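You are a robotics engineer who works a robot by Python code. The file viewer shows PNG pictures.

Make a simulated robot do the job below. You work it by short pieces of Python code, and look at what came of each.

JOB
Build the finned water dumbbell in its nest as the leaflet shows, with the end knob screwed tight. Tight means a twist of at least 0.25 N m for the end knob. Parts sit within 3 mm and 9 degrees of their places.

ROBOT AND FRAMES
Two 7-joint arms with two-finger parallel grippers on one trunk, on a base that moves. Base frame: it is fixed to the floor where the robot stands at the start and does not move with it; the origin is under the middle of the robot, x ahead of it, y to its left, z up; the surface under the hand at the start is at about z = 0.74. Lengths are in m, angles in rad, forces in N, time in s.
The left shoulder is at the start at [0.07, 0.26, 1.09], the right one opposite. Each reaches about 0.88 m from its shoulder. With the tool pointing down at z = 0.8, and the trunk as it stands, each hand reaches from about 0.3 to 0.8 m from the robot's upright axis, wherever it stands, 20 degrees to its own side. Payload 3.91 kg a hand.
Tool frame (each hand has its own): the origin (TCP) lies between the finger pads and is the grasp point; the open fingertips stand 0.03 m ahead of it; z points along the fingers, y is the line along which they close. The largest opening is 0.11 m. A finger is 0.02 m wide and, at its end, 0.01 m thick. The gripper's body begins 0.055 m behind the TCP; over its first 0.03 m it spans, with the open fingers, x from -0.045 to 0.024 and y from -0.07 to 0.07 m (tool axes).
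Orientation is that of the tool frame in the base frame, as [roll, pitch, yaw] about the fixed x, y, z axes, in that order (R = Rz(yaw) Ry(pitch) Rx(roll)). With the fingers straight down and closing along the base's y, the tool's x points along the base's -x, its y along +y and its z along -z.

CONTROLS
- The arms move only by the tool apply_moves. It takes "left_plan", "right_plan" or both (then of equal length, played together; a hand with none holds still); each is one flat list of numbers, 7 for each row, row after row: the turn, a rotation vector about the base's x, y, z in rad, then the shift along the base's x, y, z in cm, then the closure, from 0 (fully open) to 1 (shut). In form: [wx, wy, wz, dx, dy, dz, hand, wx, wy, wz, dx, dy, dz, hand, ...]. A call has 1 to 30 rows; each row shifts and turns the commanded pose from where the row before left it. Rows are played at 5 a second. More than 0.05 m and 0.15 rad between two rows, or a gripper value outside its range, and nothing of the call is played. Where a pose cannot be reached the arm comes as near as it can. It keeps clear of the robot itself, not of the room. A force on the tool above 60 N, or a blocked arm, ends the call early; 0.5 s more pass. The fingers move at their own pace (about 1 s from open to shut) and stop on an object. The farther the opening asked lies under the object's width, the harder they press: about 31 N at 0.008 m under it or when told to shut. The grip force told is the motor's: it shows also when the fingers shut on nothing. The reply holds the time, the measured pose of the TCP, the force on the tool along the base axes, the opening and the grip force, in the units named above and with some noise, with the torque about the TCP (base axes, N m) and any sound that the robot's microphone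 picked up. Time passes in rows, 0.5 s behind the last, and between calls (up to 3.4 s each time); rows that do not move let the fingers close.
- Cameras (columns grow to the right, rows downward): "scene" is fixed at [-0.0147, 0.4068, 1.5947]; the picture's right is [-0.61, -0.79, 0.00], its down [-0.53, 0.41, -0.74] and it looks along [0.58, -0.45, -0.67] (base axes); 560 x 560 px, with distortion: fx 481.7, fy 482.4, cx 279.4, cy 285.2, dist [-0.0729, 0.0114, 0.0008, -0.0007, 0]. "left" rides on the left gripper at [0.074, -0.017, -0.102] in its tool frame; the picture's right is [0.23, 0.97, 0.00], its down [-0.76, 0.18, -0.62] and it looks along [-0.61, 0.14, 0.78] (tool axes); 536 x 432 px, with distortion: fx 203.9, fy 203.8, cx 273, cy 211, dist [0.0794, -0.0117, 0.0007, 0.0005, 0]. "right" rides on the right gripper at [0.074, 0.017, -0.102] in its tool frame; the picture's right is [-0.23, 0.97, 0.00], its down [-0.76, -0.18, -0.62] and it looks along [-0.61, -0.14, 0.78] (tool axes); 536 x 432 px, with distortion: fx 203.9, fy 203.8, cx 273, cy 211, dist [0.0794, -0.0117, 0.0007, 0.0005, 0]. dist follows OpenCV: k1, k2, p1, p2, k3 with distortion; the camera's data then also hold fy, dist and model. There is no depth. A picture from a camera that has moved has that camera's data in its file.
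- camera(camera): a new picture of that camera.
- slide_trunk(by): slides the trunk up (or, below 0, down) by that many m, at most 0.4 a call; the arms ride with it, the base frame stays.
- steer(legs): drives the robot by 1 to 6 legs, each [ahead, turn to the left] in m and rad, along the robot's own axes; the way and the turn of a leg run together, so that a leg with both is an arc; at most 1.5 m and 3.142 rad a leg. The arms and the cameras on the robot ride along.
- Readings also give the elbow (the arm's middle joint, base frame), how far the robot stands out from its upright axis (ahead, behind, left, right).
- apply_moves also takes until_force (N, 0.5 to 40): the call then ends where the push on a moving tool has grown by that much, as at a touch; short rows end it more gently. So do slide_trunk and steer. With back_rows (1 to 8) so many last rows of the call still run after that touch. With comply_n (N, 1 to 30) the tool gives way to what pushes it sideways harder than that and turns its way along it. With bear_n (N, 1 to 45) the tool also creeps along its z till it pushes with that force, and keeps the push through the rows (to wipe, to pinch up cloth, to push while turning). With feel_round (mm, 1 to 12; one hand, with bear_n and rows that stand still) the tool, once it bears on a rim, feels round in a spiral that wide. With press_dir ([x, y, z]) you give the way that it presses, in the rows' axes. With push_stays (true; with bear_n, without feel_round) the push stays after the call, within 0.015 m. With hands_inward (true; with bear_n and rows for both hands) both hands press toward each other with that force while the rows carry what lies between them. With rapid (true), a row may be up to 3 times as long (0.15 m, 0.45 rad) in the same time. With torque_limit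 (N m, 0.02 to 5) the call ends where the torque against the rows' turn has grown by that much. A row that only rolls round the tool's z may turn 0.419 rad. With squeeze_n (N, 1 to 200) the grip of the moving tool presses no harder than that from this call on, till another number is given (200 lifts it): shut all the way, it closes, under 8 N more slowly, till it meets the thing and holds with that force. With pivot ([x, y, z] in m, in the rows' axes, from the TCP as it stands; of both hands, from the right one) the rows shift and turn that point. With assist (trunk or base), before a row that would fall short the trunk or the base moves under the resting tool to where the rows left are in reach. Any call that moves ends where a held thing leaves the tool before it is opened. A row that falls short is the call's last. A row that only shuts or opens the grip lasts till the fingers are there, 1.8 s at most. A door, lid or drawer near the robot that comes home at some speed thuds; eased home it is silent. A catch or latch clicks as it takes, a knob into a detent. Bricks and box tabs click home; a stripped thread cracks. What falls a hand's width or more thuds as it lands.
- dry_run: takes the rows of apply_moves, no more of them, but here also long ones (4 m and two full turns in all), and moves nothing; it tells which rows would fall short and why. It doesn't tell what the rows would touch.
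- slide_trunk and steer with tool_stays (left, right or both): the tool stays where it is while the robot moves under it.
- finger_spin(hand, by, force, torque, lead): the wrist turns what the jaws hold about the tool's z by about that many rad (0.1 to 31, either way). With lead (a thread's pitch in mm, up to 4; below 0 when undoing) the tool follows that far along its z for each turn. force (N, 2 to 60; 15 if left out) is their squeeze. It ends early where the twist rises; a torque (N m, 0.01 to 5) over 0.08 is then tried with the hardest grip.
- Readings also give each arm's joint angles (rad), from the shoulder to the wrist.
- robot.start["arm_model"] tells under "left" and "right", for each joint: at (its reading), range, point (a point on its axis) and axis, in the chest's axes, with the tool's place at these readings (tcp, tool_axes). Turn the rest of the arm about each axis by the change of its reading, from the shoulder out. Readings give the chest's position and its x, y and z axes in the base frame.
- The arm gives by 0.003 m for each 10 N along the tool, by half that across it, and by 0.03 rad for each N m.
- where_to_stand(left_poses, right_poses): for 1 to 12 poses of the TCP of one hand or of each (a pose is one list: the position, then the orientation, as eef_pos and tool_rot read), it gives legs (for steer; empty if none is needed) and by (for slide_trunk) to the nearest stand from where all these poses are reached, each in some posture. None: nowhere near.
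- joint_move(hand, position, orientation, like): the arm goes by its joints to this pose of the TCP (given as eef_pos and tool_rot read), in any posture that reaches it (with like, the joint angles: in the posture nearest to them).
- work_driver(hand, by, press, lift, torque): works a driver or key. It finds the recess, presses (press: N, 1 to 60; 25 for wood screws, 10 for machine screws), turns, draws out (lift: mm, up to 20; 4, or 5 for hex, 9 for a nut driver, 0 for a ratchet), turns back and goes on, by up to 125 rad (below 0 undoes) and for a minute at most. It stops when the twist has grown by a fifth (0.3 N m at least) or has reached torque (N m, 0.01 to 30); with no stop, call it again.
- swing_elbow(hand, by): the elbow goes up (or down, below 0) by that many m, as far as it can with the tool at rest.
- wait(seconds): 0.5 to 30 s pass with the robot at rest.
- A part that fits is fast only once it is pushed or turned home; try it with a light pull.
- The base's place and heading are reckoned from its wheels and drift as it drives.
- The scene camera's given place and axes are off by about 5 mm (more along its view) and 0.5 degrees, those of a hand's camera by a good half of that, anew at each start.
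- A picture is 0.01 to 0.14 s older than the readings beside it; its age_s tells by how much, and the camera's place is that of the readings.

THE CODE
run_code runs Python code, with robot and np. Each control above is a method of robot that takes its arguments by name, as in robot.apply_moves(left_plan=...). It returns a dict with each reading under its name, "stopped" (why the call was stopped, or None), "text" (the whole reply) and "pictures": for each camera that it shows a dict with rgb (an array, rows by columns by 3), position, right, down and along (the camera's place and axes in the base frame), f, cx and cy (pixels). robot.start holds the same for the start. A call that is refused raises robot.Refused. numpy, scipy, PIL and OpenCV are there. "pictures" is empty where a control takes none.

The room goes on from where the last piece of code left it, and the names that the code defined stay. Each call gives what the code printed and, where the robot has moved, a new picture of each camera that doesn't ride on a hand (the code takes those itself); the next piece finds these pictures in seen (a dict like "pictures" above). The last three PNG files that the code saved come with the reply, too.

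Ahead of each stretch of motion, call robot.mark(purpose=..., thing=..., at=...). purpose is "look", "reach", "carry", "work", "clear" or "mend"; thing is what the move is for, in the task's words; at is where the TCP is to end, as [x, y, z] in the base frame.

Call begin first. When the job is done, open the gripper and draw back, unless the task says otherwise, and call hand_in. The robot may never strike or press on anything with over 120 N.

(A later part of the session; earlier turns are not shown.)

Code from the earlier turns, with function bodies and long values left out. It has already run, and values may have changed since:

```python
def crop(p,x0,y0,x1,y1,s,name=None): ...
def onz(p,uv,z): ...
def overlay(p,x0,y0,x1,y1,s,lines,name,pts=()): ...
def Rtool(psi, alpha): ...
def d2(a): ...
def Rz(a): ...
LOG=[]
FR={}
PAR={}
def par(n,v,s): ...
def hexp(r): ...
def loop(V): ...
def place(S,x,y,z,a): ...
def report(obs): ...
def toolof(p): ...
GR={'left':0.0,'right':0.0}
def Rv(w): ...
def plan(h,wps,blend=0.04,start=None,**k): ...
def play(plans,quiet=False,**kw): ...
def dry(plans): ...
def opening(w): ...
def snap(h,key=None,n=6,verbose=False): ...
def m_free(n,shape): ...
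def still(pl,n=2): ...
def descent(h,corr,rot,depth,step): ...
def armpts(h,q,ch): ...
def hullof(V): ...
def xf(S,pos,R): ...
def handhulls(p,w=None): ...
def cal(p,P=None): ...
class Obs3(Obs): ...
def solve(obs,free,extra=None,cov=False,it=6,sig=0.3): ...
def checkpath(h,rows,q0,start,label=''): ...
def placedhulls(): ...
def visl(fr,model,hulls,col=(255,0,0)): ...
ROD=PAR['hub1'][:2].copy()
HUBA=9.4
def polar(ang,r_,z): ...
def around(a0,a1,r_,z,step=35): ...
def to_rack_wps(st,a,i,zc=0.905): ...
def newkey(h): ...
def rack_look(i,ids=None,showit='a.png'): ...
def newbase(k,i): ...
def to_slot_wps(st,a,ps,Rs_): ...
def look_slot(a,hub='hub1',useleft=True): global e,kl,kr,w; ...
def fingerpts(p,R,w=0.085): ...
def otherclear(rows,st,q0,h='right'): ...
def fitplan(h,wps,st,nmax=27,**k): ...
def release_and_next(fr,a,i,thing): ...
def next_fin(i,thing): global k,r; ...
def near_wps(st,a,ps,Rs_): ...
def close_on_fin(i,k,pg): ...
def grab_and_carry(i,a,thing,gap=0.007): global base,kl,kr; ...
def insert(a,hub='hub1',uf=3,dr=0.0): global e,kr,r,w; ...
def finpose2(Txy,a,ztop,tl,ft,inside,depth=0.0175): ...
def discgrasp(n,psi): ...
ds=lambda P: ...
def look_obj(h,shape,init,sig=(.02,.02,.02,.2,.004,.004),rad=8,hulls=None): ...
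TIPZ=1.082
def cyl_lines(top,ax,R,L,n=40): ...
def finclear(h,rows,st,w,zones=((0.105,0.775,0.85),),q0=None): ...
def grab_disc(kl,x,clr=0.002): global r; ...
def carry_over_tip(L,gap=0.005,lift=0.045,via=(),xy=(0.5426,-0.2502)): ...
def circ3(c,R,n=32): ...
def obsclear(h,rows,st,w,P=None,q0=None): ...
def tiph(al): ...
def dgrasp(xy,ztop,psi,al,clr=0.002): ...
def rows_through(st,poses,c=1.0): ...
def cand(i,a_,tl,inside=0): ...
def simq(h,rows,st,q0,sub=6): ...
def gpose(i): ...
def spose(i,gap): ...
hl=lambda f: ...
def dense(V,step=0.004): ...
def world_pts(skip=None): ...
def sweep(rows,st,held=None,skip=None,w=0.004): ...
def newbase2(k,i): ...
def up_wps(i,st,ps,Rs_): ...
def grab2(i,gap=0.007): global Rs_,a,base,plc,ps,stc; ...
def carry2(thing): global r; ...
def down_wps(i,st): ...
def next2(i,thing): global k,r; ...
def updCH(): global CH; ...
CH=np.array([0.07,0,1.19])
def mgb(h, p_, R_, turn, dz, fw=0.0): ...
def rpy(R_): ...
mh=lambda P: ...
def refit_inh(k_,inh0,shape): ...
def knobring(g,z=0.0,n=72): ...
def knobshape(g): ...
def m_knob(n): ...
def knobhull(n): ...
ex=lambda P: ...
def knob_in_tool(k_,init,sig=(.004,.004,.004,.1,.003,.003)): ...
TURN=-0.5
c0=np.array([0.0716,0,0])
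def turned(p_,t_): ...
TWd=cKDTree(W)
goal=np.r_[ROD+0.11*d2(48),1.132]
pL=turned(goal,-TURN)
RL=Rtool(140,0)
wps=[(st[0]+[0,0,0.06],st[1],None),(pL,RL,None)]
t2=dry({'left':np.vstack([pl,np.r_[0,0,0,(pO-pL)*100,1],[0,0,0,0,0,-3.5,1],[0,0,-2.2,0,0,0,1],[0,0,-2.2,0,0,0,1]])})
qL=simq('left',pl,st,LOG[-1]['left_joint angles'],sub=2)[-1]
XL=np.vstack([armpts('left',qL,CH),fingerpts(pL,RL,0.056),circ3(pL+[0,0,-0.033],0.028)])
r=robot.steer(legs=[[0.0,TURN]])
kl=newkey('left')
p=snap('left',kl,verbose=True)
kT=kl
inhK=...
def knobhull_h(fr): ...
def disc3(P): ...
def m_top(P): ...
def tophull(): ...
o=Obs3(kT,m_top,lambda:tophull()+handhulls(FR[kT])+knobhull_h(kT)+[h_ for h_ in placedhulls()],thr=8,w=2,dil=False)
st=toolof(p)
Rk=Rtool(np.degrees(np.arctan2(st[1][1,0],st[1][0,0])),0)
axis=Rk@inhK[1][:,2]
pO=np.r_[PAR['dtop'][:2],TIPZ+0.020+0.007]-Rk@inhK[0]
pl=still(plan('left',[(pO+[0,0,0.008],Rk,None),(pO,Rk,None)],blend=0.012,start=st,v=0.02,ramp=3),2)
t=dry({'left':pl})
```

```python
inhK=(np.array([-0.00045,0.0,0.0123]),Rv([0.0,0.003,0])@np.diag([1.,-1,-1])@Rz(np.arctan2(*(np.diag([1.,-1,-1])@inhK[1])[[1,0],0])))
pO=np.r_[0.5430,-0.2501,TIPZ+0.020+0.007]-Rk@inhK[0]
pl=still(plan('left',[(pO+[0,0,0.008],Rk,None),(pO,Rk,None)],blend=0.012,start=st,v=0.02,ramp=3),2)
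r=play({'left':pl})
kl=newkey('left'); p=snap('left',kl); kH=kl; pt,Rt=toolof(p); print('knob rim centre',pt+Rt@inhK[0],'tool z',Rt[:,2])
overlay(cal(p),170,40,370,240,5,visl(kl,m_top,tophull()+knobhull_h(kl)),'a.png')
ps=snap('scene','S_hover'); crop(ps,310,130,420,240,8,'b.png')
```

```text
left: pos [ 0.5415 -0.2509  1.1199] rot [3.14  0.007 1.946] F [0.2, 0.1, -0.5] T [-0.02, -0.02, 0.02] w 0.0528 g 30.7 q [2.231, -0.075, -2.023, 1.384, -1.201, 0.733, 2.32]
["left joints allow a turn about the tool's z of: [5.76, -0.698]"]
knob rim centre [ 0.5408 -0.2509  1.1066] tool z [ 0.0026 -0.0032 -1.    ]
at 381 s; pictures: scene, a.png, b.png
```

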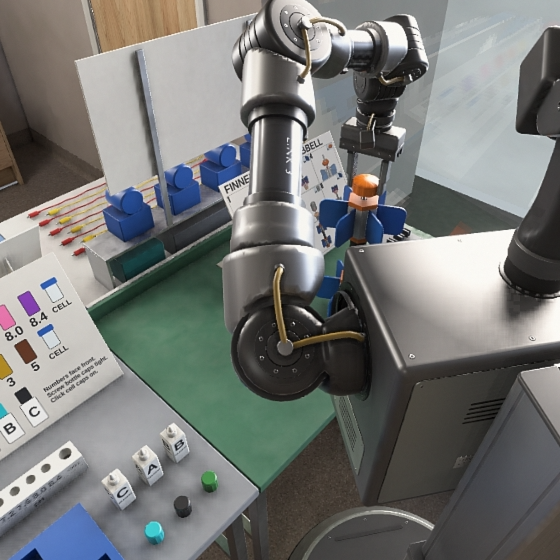

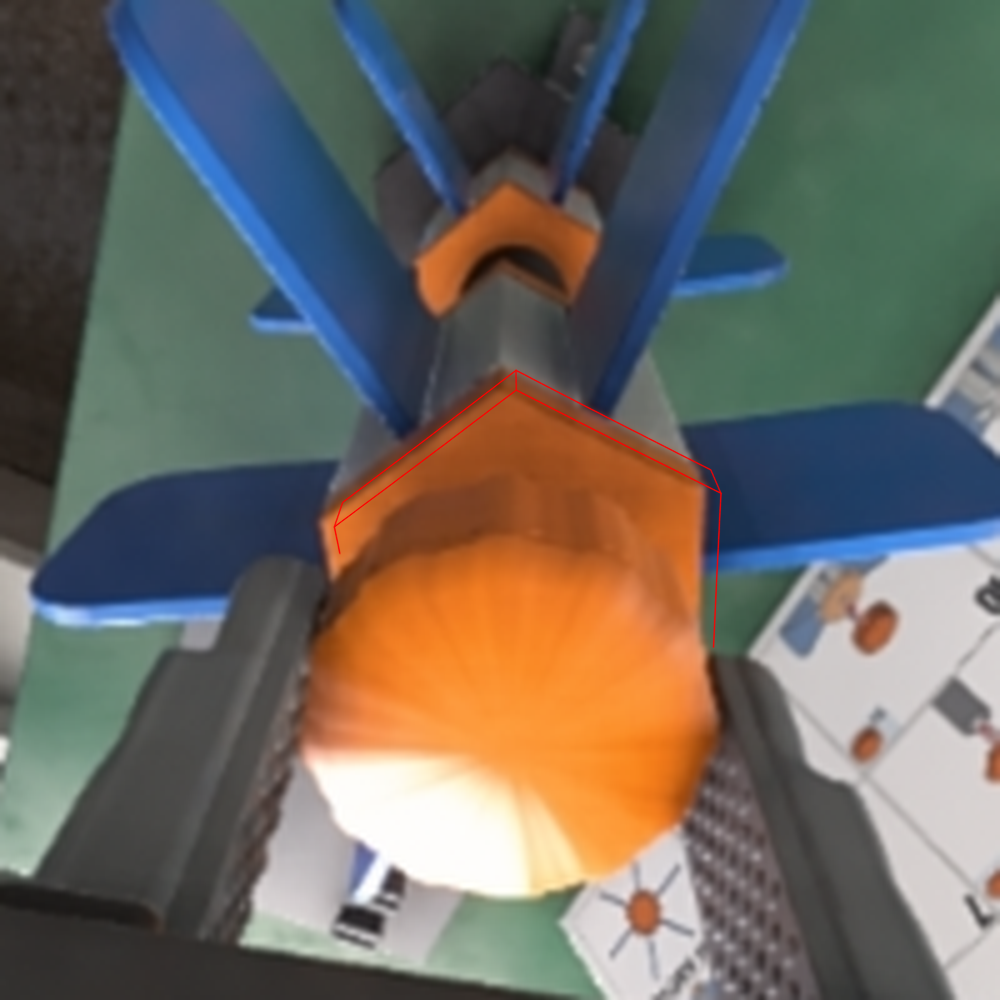

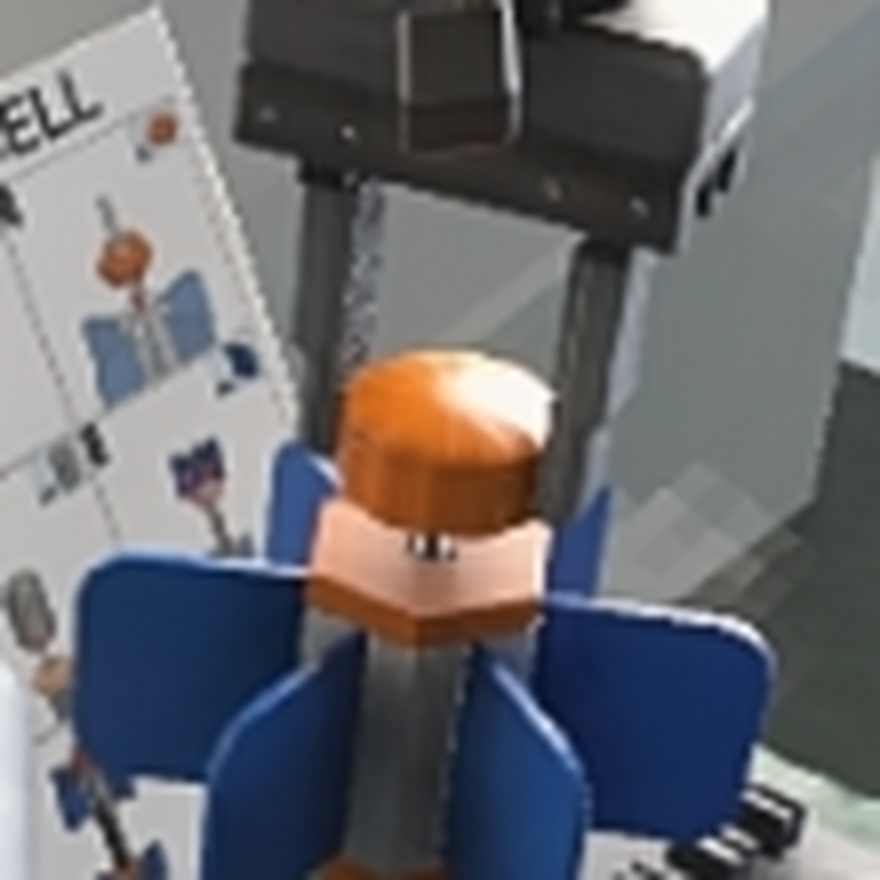

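```python
def m_stack(P):
    v=P['dtop']; R_=Rv([v[4],v[5],0])@Rz(v[3]); D=disc3(P); return xf(np.concatenate([D,D-[0,0,0.080],D-[0,0,0.210]]),v[:3],R_)
def stackhull():
    v=PAR['dtop']; R_=Rv([v[4],v[5],0])@Rz(v[3]); V=hexp(PAR['discg'][0]-0.0002); V=np.c_[V[:,:2],np.zeros(6)]
    H=[hullof(xf(np.vstack([V-[0,0,z0+0.0001],V-[0,0,z1]]),v[:3],R_)) for z0,z1 in ((0,0.0899),(0.21,0.29))]
    return H+[hullof(xf(np.vstack([circ3(np.array([0,0,-z_]),0.0185,16)[:-1] for z_ in (0.091,0.209)]),v[:3],R_))]
def fit_stack(fr,init,sz=0.0008,name='a.png',box_=(170,40,370,240),withknob=True):
    par('dtop',init,np.array([.003,.003,sz,.04,.004,.004]))
    o=Obs3(fr,m_stack,lambda:stackhull()+handhulls(FR[fr])+(knobhull_h(fr) if withknob else [])+placedhulls(),thr=8,w=2,dil=False); o.coarse(4)
    for rad_ in (1.5,1.2,1.0): solve([o],['dtop'],it=3); o.assoc(rad_)
    solve([o],['dtop'],cov=True); report([o])
    overlay(cal(FR[fr]),*box_,5,visl(fr,m_stack,stackhull()+(knobhull_h(fr) if withknob else [])+placedhulls()),name); return PAR['dtop'].copy()
vT=fit_stack(kT,[0.5428,-0.2502,1.067,np.radians(HUBA),0,0],name='b.png',box_=(90,70,290,230))
tipT=onz(cal(FR[kT]),np.array([[353/14-0.5+120,537/14-0.5+150]]),vT[2]+0.015)[0]; print('stud top rel. disc centre',tipT-vT[:3])
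vH=fit_stack(kH,[0.5418,-0.2506,1.066,np.radians(HUBA),0,0])
pt,Rt=toolof(FR[kH]); kb=pt+Rt@(inhK[0]+[0,0,0.020]); print('knob bottom',kb,'minus disc top',kb-vH[:3],'tool z',Rt[:,2],'stack axis',Rv([vH[4],vH[5],0])[:,2])
```

```text
dtop [ 0.5439 -0.249   1.0694  0.1654 -0.002   0.0027] +- [0.0001 0.0002 0.0002 0.0036 0.0013 0.0007]
Lx970 n246 0.21
stud top rel. disc centre [-0.0004 -0.0006  0.015 ]
dtop [ 0.5423 -0.2503  1.0673  0.1602  0.0053  0.0071] +- [0.0001 0.0001 0.0004 0.003  0.0028 0.0023]
Lx980 n117 0.36
knob bottom [ 0.5409 -0.251   1.0866] minus disc top [-0.0015 -0.0007  0.0193] tool z [ 0.0026 -0.0032 -1.    ] stack axis [ 0.0071 -0.0053  1.    ]
at 381 s; pictures: b.png, a.png
```

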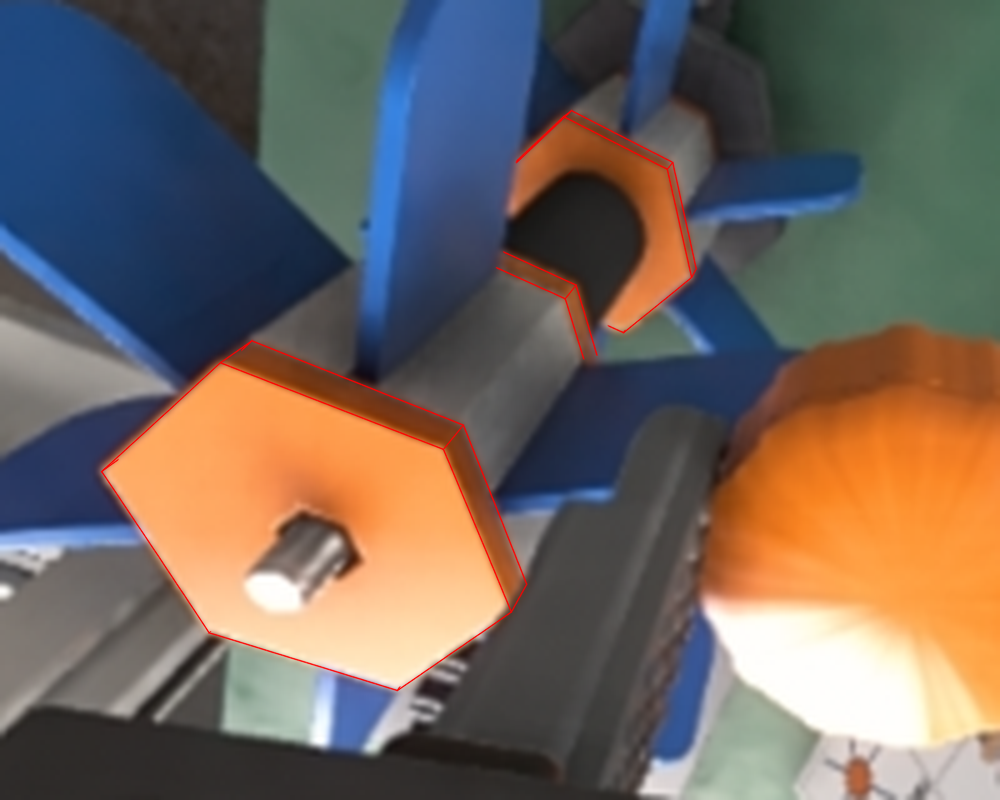

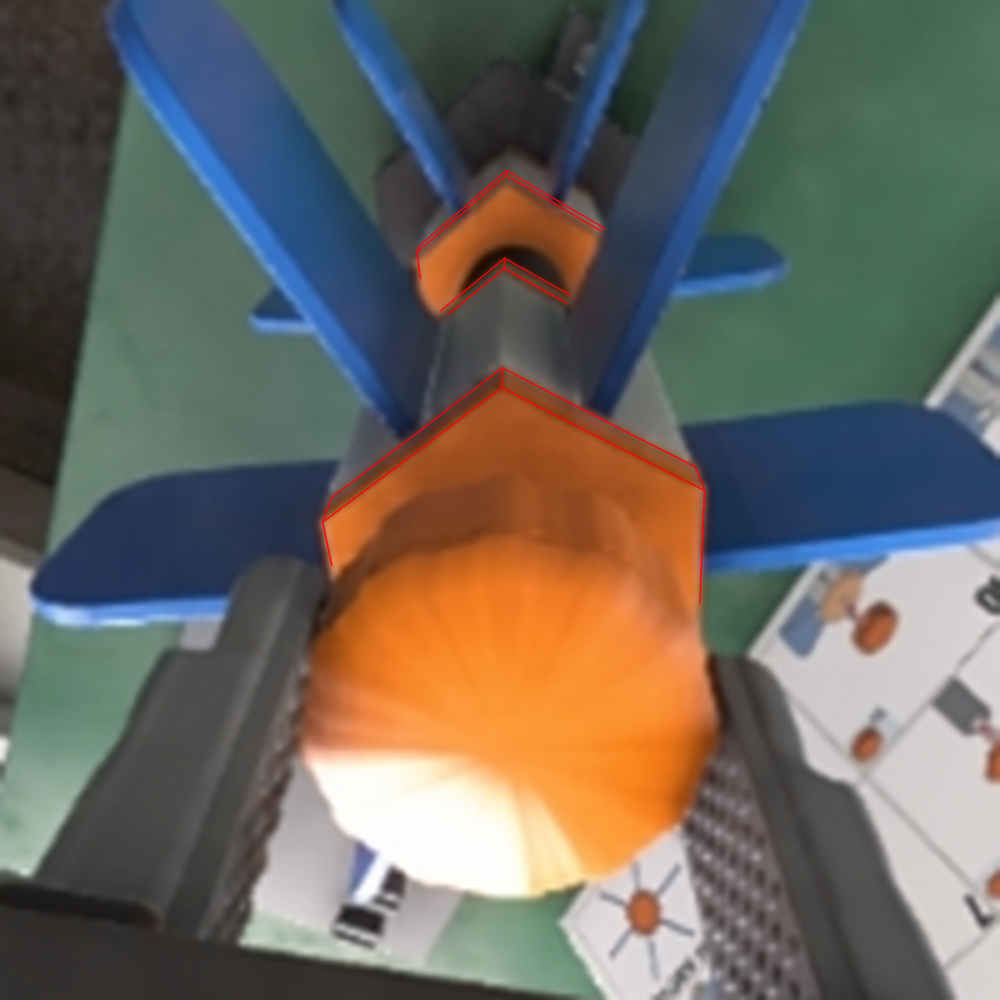

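```python
z_before=LOG[-1]['left_eef_pos'][2]
pl=descent('left',[0.0011,0.0003,0],[0,0,0],0.011,0.0009); print(len(pl))
r=play({'left':pl},until_force=3)
kl=newkey('left'); p=snap('left',kl); vH=fit_stack(kl,vH*[1,1,1,1,0,0])
pt,Rt=toolof(FR[kl]); kb=pt+Rt@(inhK[0]+[0,0,0.020]); print('knob bottom',kb,'minus disc top',kb-vH[:3],'tool z',Rt[:,2])
ps=snap('scene'); crop(ps,310,130,420,240,8,'b.png')
```

```text
13
left: pos [ 0.5425 -0.2498  1.1104] rot [3.14  0.006 1.946] F [-0.1, 0.1, -1.7] T [0.01, 0.0, 0.0] w 0.0528 g 30.7 q [2.211, -0.07, -2.021, 1.395, -1.194, 0.709, 2.327]
["left joints allow a turn about the tool's z of: [5.76, -0.698]"]
dtop [ 0.5433 -0.2492  1.0675  0.1586 -0.0036  0.0031] +- [0.0001 0.0001 0.0004 0.003  0.0011 0.0014]
Lx990 n134 0.38
knob bottom [ 0.5433 -0.2502  1.077 ] minus disc top [ 0.     -0.0009  0.0095] tool z [ 0.003  -0.0026 -1.    ]
at 384 s; pictures: scene, a.png, b.png
```

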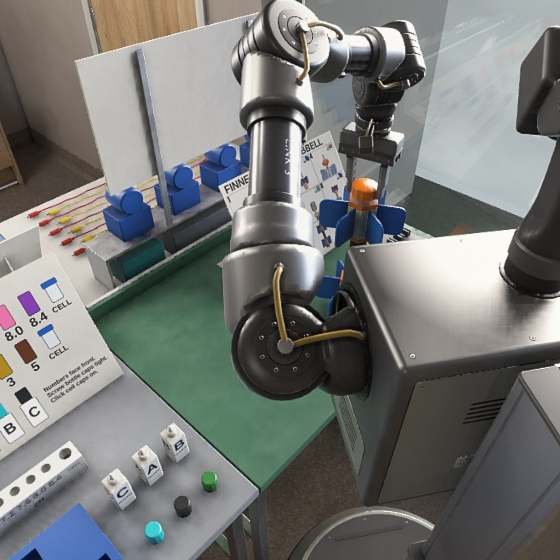

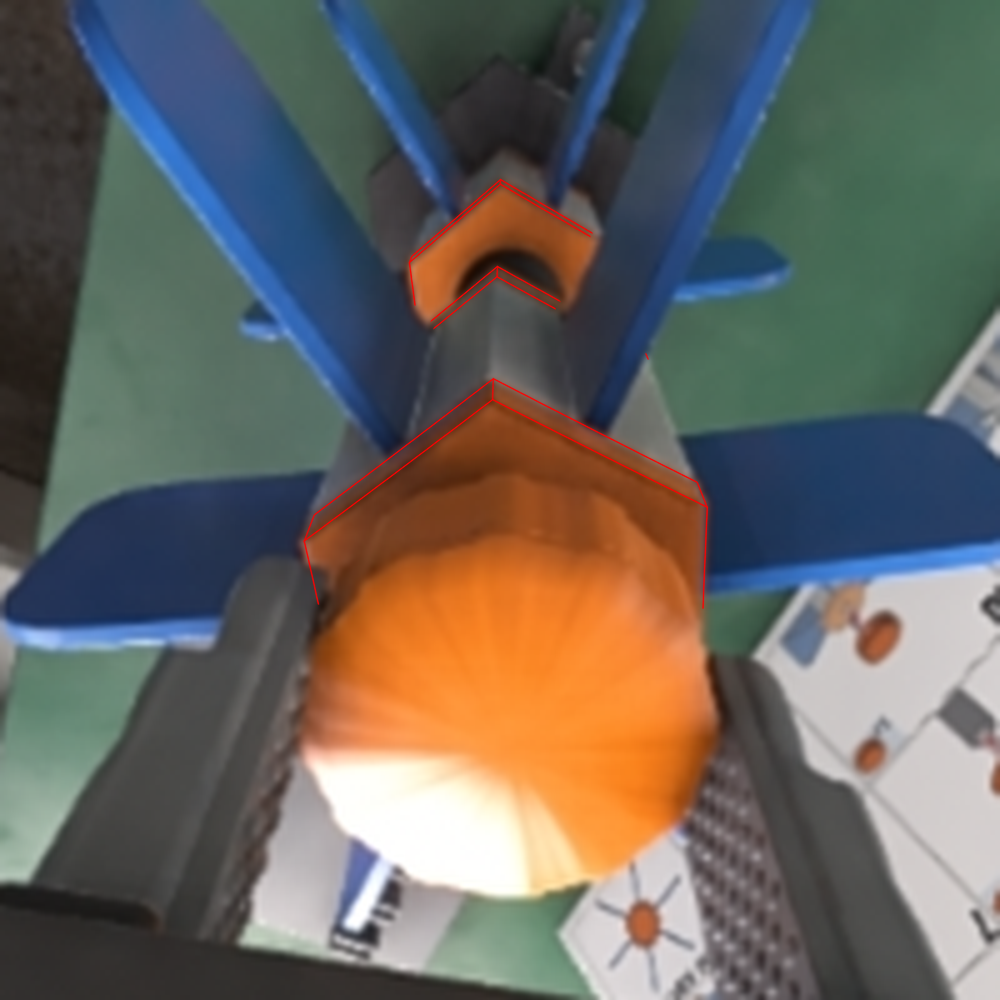

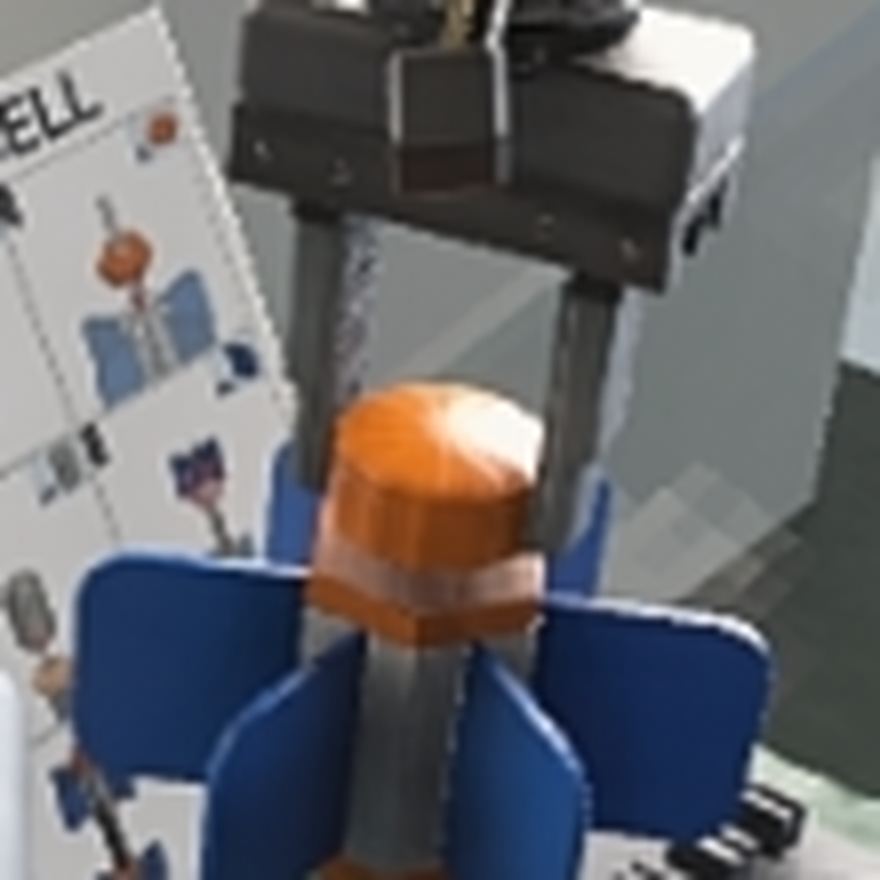

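```python
pl=descent('left',[0,0,0],[0,0,0],0.0066,0.0006); print(len(pl))
r=play({'left':pl},until_force=3)
def knob_state(show=True):
    global kl,p,vH
    kl=newkey('left'); p=snap('left',kl); vH=fit_stack(kl,np.r_[0.5428,-0.2501,1.0673,0.16,0,0])
    pt,Rt=toolof(FR[kl]); kb=pt+Rt@(inhK[0]+[0,0,0.020]); print('knob bottom',kb,'minus disc top',kb-vH[:3],'tool z',Rt[:,2])
    ps=snap('scene'); crop(ps,310,130,420,240,8,'b.png'); return ps
ps=knob_state()
```

```text
12
left: pos [ 0.5436 -0.2507  1.1061] rot [-3.141  0.002  1.945] F [-0.6, -0.1, 1.5] T [0.04, 0.06, 0.01] w 0.0528 g 30.8 q [2.203, -0.068, -2.021, 1.396, -1.192, 0.703, 2.328]
STOPPED stopped in row 6 (left hand): the force on the tool changed by as much as was asked; the commanded pose now lies on the row's line, as far along as the tool got
["left joints allow a turn about the tool's z of: [5.76, -0.698]", "stopped in row 6 (left hand): the force on the tool changed by as much as was asked; the commanded pose now lies on the row's line, as far along as the tool got"]
dtop [ 0.5441 -0.2485  1.0677  0.1619 -0.0024  0.0031] +- [0.0001 0.0001 0.0004 0.0032 0.0011 0.0013]
Lx1000 n137 0.35
knob bottom [ 0.5442 -0.2491  1.0738] minus disc top [ 0.0001 -0.0007  0.006 ] tool z [-0.0008 -0.0018 -1.    ]
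at 385 s; pictures: scene, a.png, b.png
```

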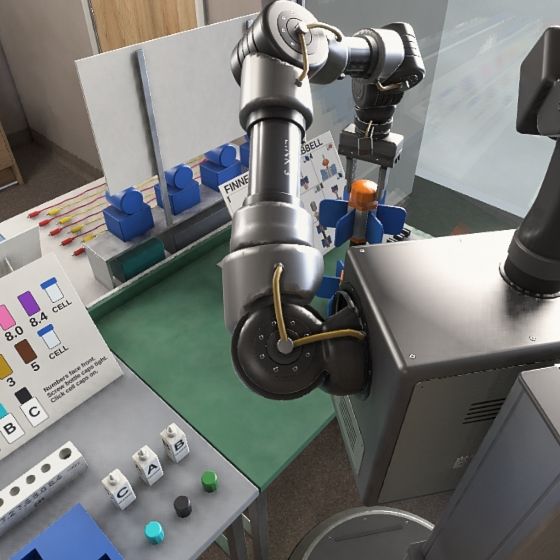

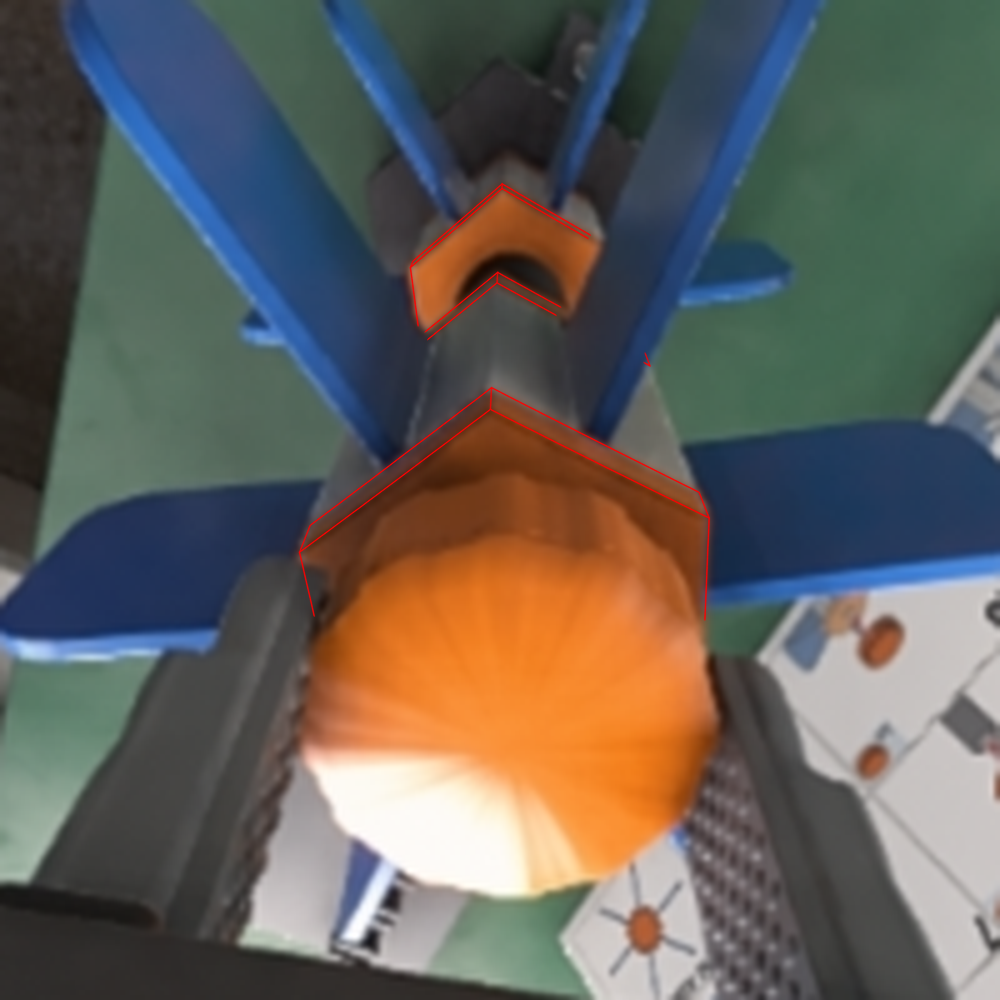

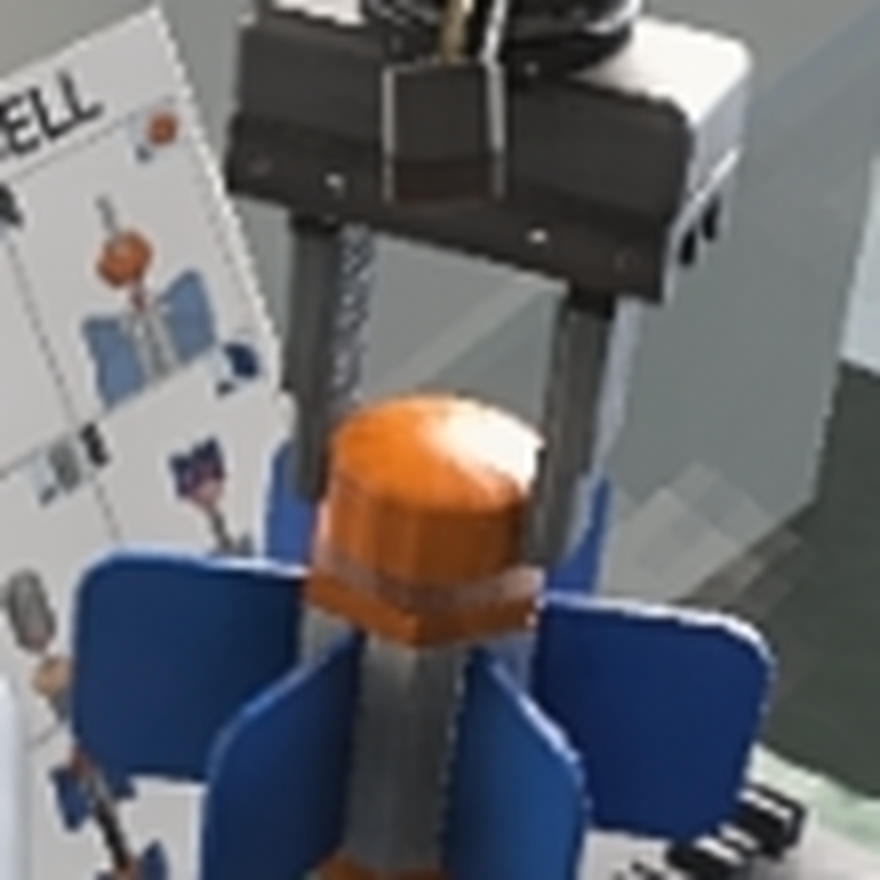

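```python
robot.mark(purpose='work',thing='end knob',at=[0.5435,-0.2505,1.100])
pt,Rt=toolof(FR[kl]); piv=Rt@np.array([inhK[0][0],inhK[0][1],0])
prof=np.array([0.08,0.16,0.24]+[0.3]*13+[0.22,0.12]); print(prof.sum())
pl=np.array([[0,0,-w_,0,0,-0.15*w_/(2*np.pi),1.0] for w_ in prof])
print(dry({'left':pl}))
r=play({'left':pl},bear_n=5,torque_limit=0.2,pivot=[float(v) for v in piv])
print(r['text'])
ps=knob_state()
```

```text
4.72
every row is in reach
left: pos [ 0.5429 -0.2508  1.1057] rot [-3.141  0.005 -2.776] F [0.8, 1.6, 5.0] T [0.08, 0.01, 0.04] w 0.0528 g 30.5 q [2.468, -0.241, -2.58, 1.527, -0.295, 0.901, -1.929]
["left joints allow a turn about the tool's z of: [1.047, -5.411]"]
clock: 389.4
left_eef_pos: [0.5429, -0.2508, 1.1057]
left_tool_rot: [-3.141, 0.005, -2.776]
left_contact_force: [0.8, 1.6, 5.0]
left_torque: [0.08, 0.01, 0.04]
left_width: 0.0528
left_finger_force: 30.5
left_joint angles: [2.468, -0.241, -2.58, 1.527, -0.295, 0.901, -1.929]
left_elbow: [0.4238, -0.0178, 1.4559]
right_eef_pos: [0.1964, -0.5359, 1.0999]
right_tool_rot: [3.137, 0.14, -0.848]
right_contact_force: [0.0, 0.7, 0.4]
right_torque: [-0.03, 0.0, 0.01]
right_width: 0.0504
right_finger_force: 0.1
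right_joint angles: [2.632, 0.981, -2.386, 2.169, -1.433, 0.637, -0.243]
right_elbow: [-0.022, -0.5887, 1.3777]
left joints allow a turn about the tool's z of: [1.047, -5.411]
trunk travel left (down, up): [-0.699, 0.241]
robot x, y, heading: [0.0744, -0.0017, -0.497]
stands out: [0.592, 0.284, 0.329, 0.644]
chest position: [0.0701, 0.0002, 1.1895]
chest axes: [[0.8785, -0.4778, 0.0002], [0.4778, 0.8785, 0.0], [-0.0002, 0.0001, 1.0]]
dtop [ 0.5442 -0.2505  1.0678  0.1575  0.0009  0.0013] +- [0.0003 0.0001 0.0007 0.0039 0.0006 0.0012]
Lx1010 n191 0.24
knob bottom [ 0.5437 -0.2498  1.0732] minus disc top [-0.0006  0.0007  0.0054] tool z [ 0.0042  0.0016 -1.    ]
at 389 s; pictures: scene, a.png, b.png
```

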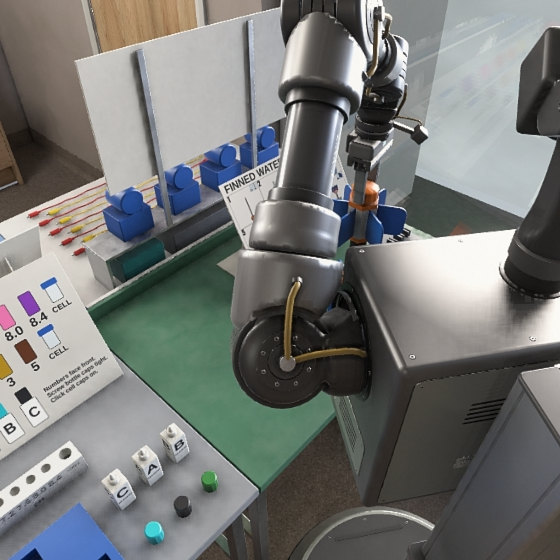

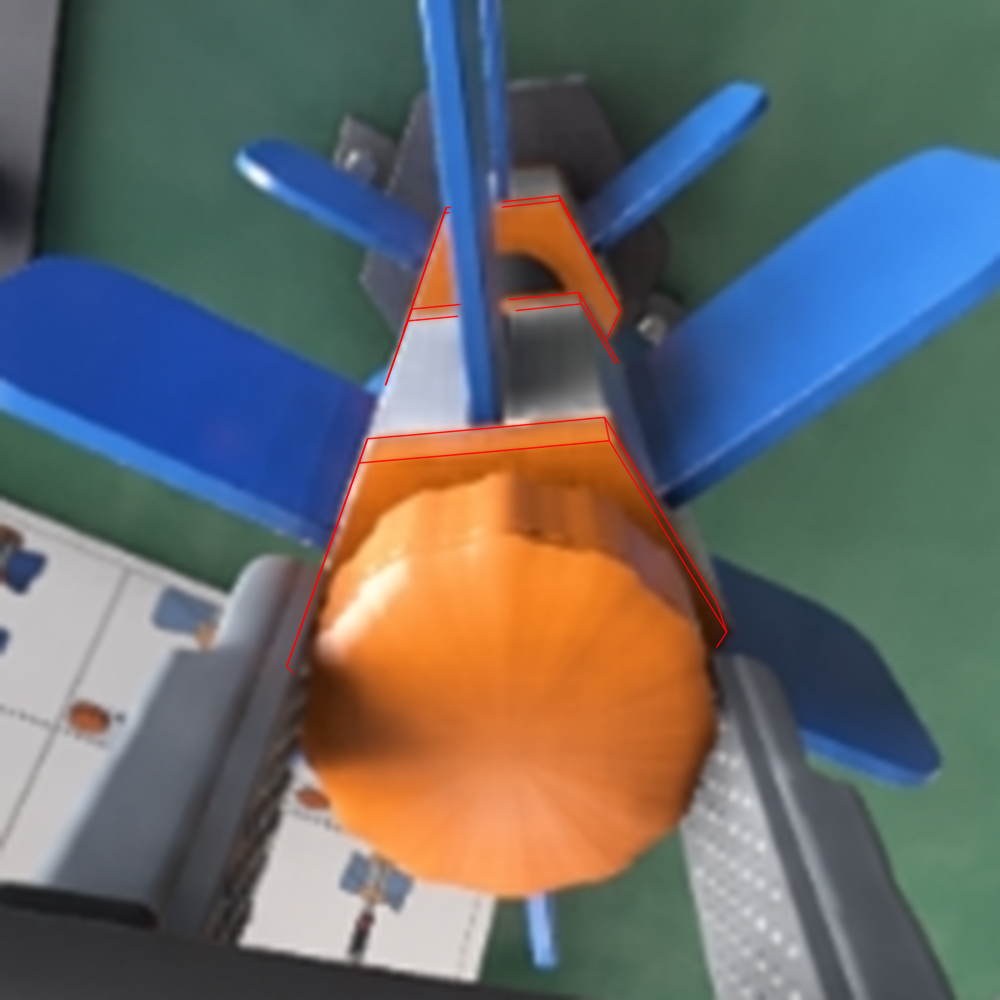

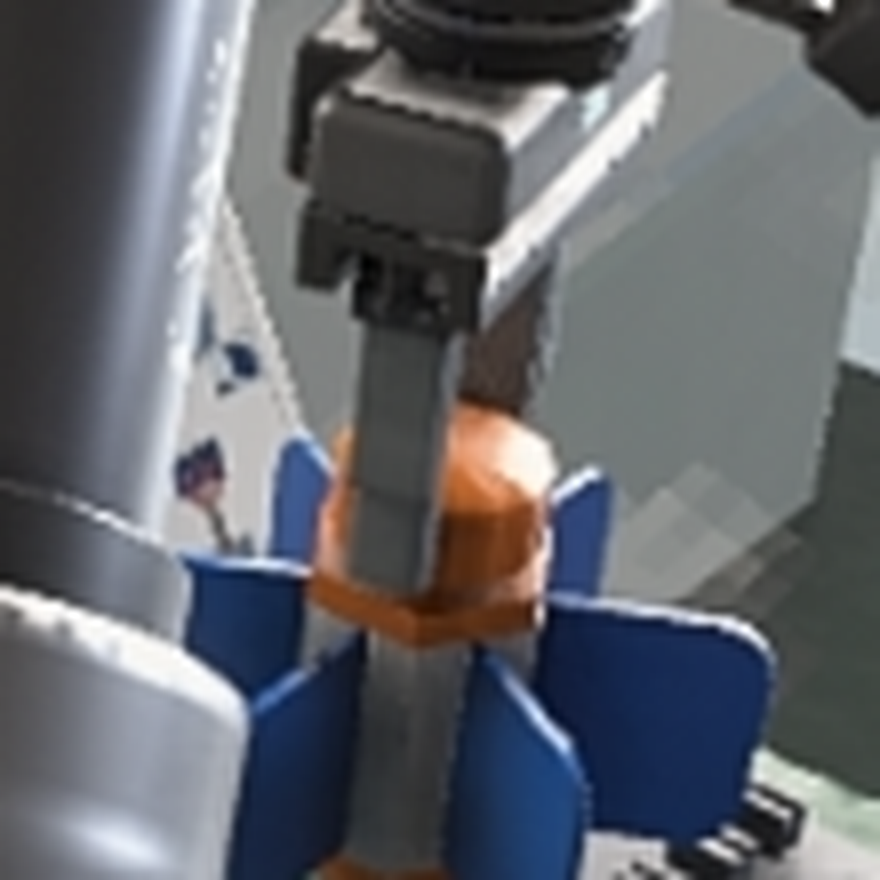

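```python
op=opening(0.063)
rows=[[0,0,0,0,0,0.12,1.0],[0,0,0,0,0,0,op]]+[[0,0,w_,0,0,0.04,op] for w_ in (0.2,0.38,0.41,0.38,0.2)]
r=play({'left':np.array(rows,float)})
r=robot.finger_spin(hand='left',by=15.0,force=20,torque=0.4,lead=1.5); LOG.append(r); print(r['text'])
GR['left']=opening(r['left_width'])
kl=newkey('left'); p=snap('left',kl); crop(p,170,40,370,240,5,'a.png'); ps=snap('scene'); crop(ps,310,130,420,240,8,'b.png')
```

```text
left: pos [ 0.5435 -0.2501  1.1053] rot [ 3.136  0.001 -1.2  ] F [0.1, -0.4, -0.9] T [0.01, -0.01, -0.02] w 0.0626 g 0.1 q [2.224, -0.077, -2.065, 1.405, -1.136, 0.733, -0.792]
["left joints allow a turn about the tool's z of: [2.618, -3.84]"]
clock: 450.0
left_eef_pos: [0.5434, -0.2502, 1.1019]
left_tool_rot: [-3.141, 0.005, -0.505]
left_contact_force: [-0.3, 0.4, 0.2]
left_mean force: [-0.08, 0.48, 0.05]
left_torque: [0.01, 0.0, -0.03]
left_width: 0.0665
left_finger_force: 0.1
left_joint angles: [2.072, -0.049, -1.799, 1.314, -1.459, 0.552, -0.243]
left_elbow: [0.5278, -0.0066, 1.3645]
right_eef_pos: [0.1966, -0.5363, 1.0996]
right_tool_rot: [3.137, 0.142, -0.848]
right_contact_force: [-0.1, -0.1, -0.2]
right_mean force: [-0.03, 0.04, 0.06]
right_torque: [0.01, -0.03, 0.01]
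right_width: 0.0504
right_finger_force: 0.3
right_joint angles: [2.632, 0.981, -2.388, 2.169, -1.433, 0.635, -0.243]
right_elbow: [-0.0209, -0.5909, 1.378]
trunk travel left (down, up): [-0.699, 0.241]
robot x, y, heading: [0.0744, -0.0017, -0.497]
stands out: [0.636, 0.284, 0.323, 0.644]
chest position: [0.0704, -0.0003, 1.1899]
chest axes: [[0.8784, -0.4778, -0.0002], [0.4778, 0.8784, 0.0002], [0.0, -0.0003, 1.0]]
fingers rolled: 14.992
strokes: 7
at 450 s; pictures: scene, a.png, b.png
```

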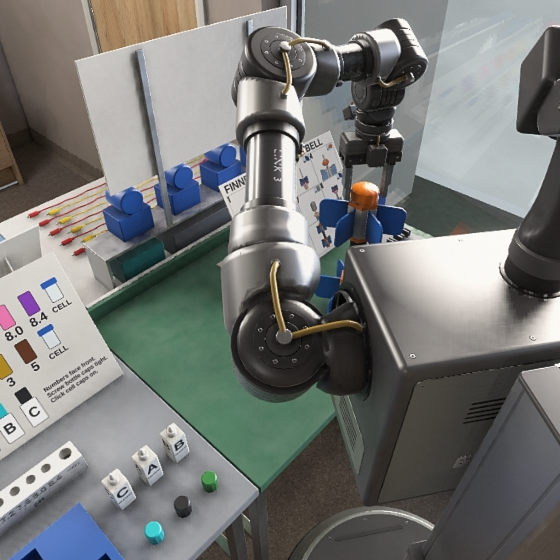

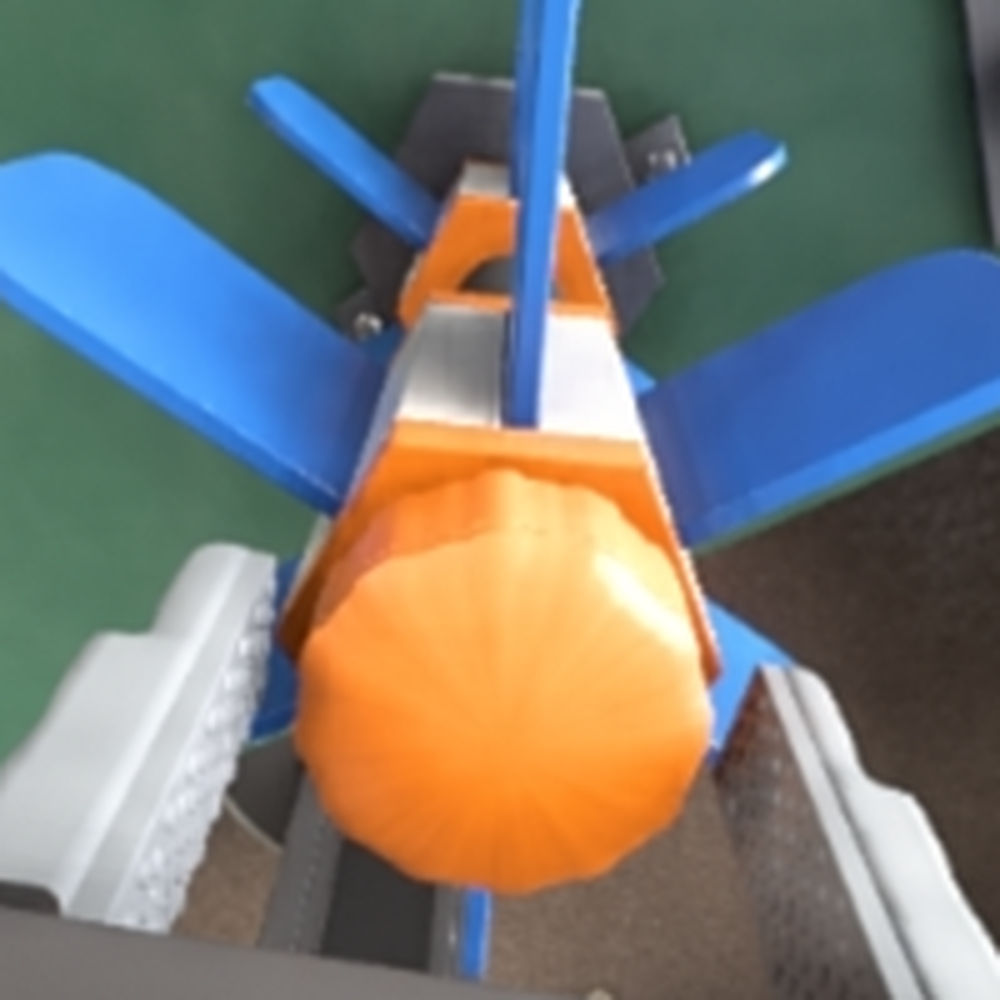

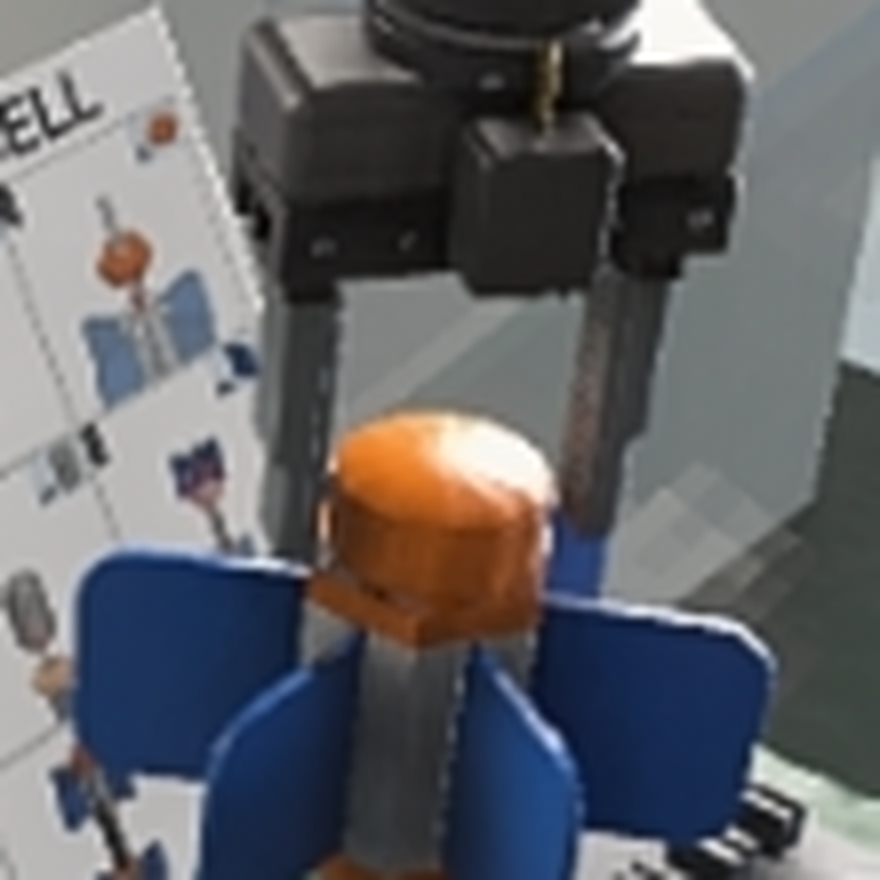

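```python
r=robot.finger_spin(hand='left',by=12.0,force=20,torque=0.4,lead=1.5); LOG.append(r); print(r['text'])
GR['left']=opening(r['left_width'])
kl=newkey('left'); p=snap('left',kl); crop(p,170,40,370,240,5,'a.png'); ps=snap('scene'); crop(ps,310,130,420,240,8,'b.png')
```

```text
clock: 475.6
left_eef_pos: [0.5434, -0.2506, 1.1008]
left_tool_rot: [3.134, 0.003, -2.505]
left_contact_force: [-0.5, -0.3, 0.4]
left_mean force: [0.14, 0.26, 0.09]
left_torque: [-0.02, 0.02, -0.03]
left_width: 0.0676
left_finger_force: 0.1
left_joint angles: [2.224, -0.084, -2.082, 1.41, -1.115, 0.735, -2.086]
left_elbow: [0.4985, -0.003, 1.4041]
right_eef_pos: [0.1966, -0.5363, 1.0997]
right_tool_rot: [3.137, 0.142, -0.848]
right_contact_force: [1.1, 1.0, -0.4]
right_mean force: [0.15, -0.05, 0.33]
right_torque: [0.03, 0.04, 0.0]
right_width: 0.0504
right_finger_force: 0.1
right_joint angles: [2.632, 0.981, -2.388, 2.169, -1.433, 0.635, -0.243]
right_elbow: [-0.0209, -0.5909, 1.378]
trunk travel left (down, up): [-0.699, 0.241]
robot x, y, heading: [0.0744, -0.0017, -0.497]
stands out: [0.596, 0.284, 0.323, 0.644]
chest position: [0.0704, -0.0002, 1.1899]
chest axes: [[0.8785, -0.4778, -0.0001], [0.4778, 0.8785, 0.0002], [0.0, -0.0003, 1.0]]
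fingers rolled: 5.306
strokes: 4
stopped: the twist at the wrist rose to the torque asked for
at 476 s; pictures: scene, a.png, b.png
```

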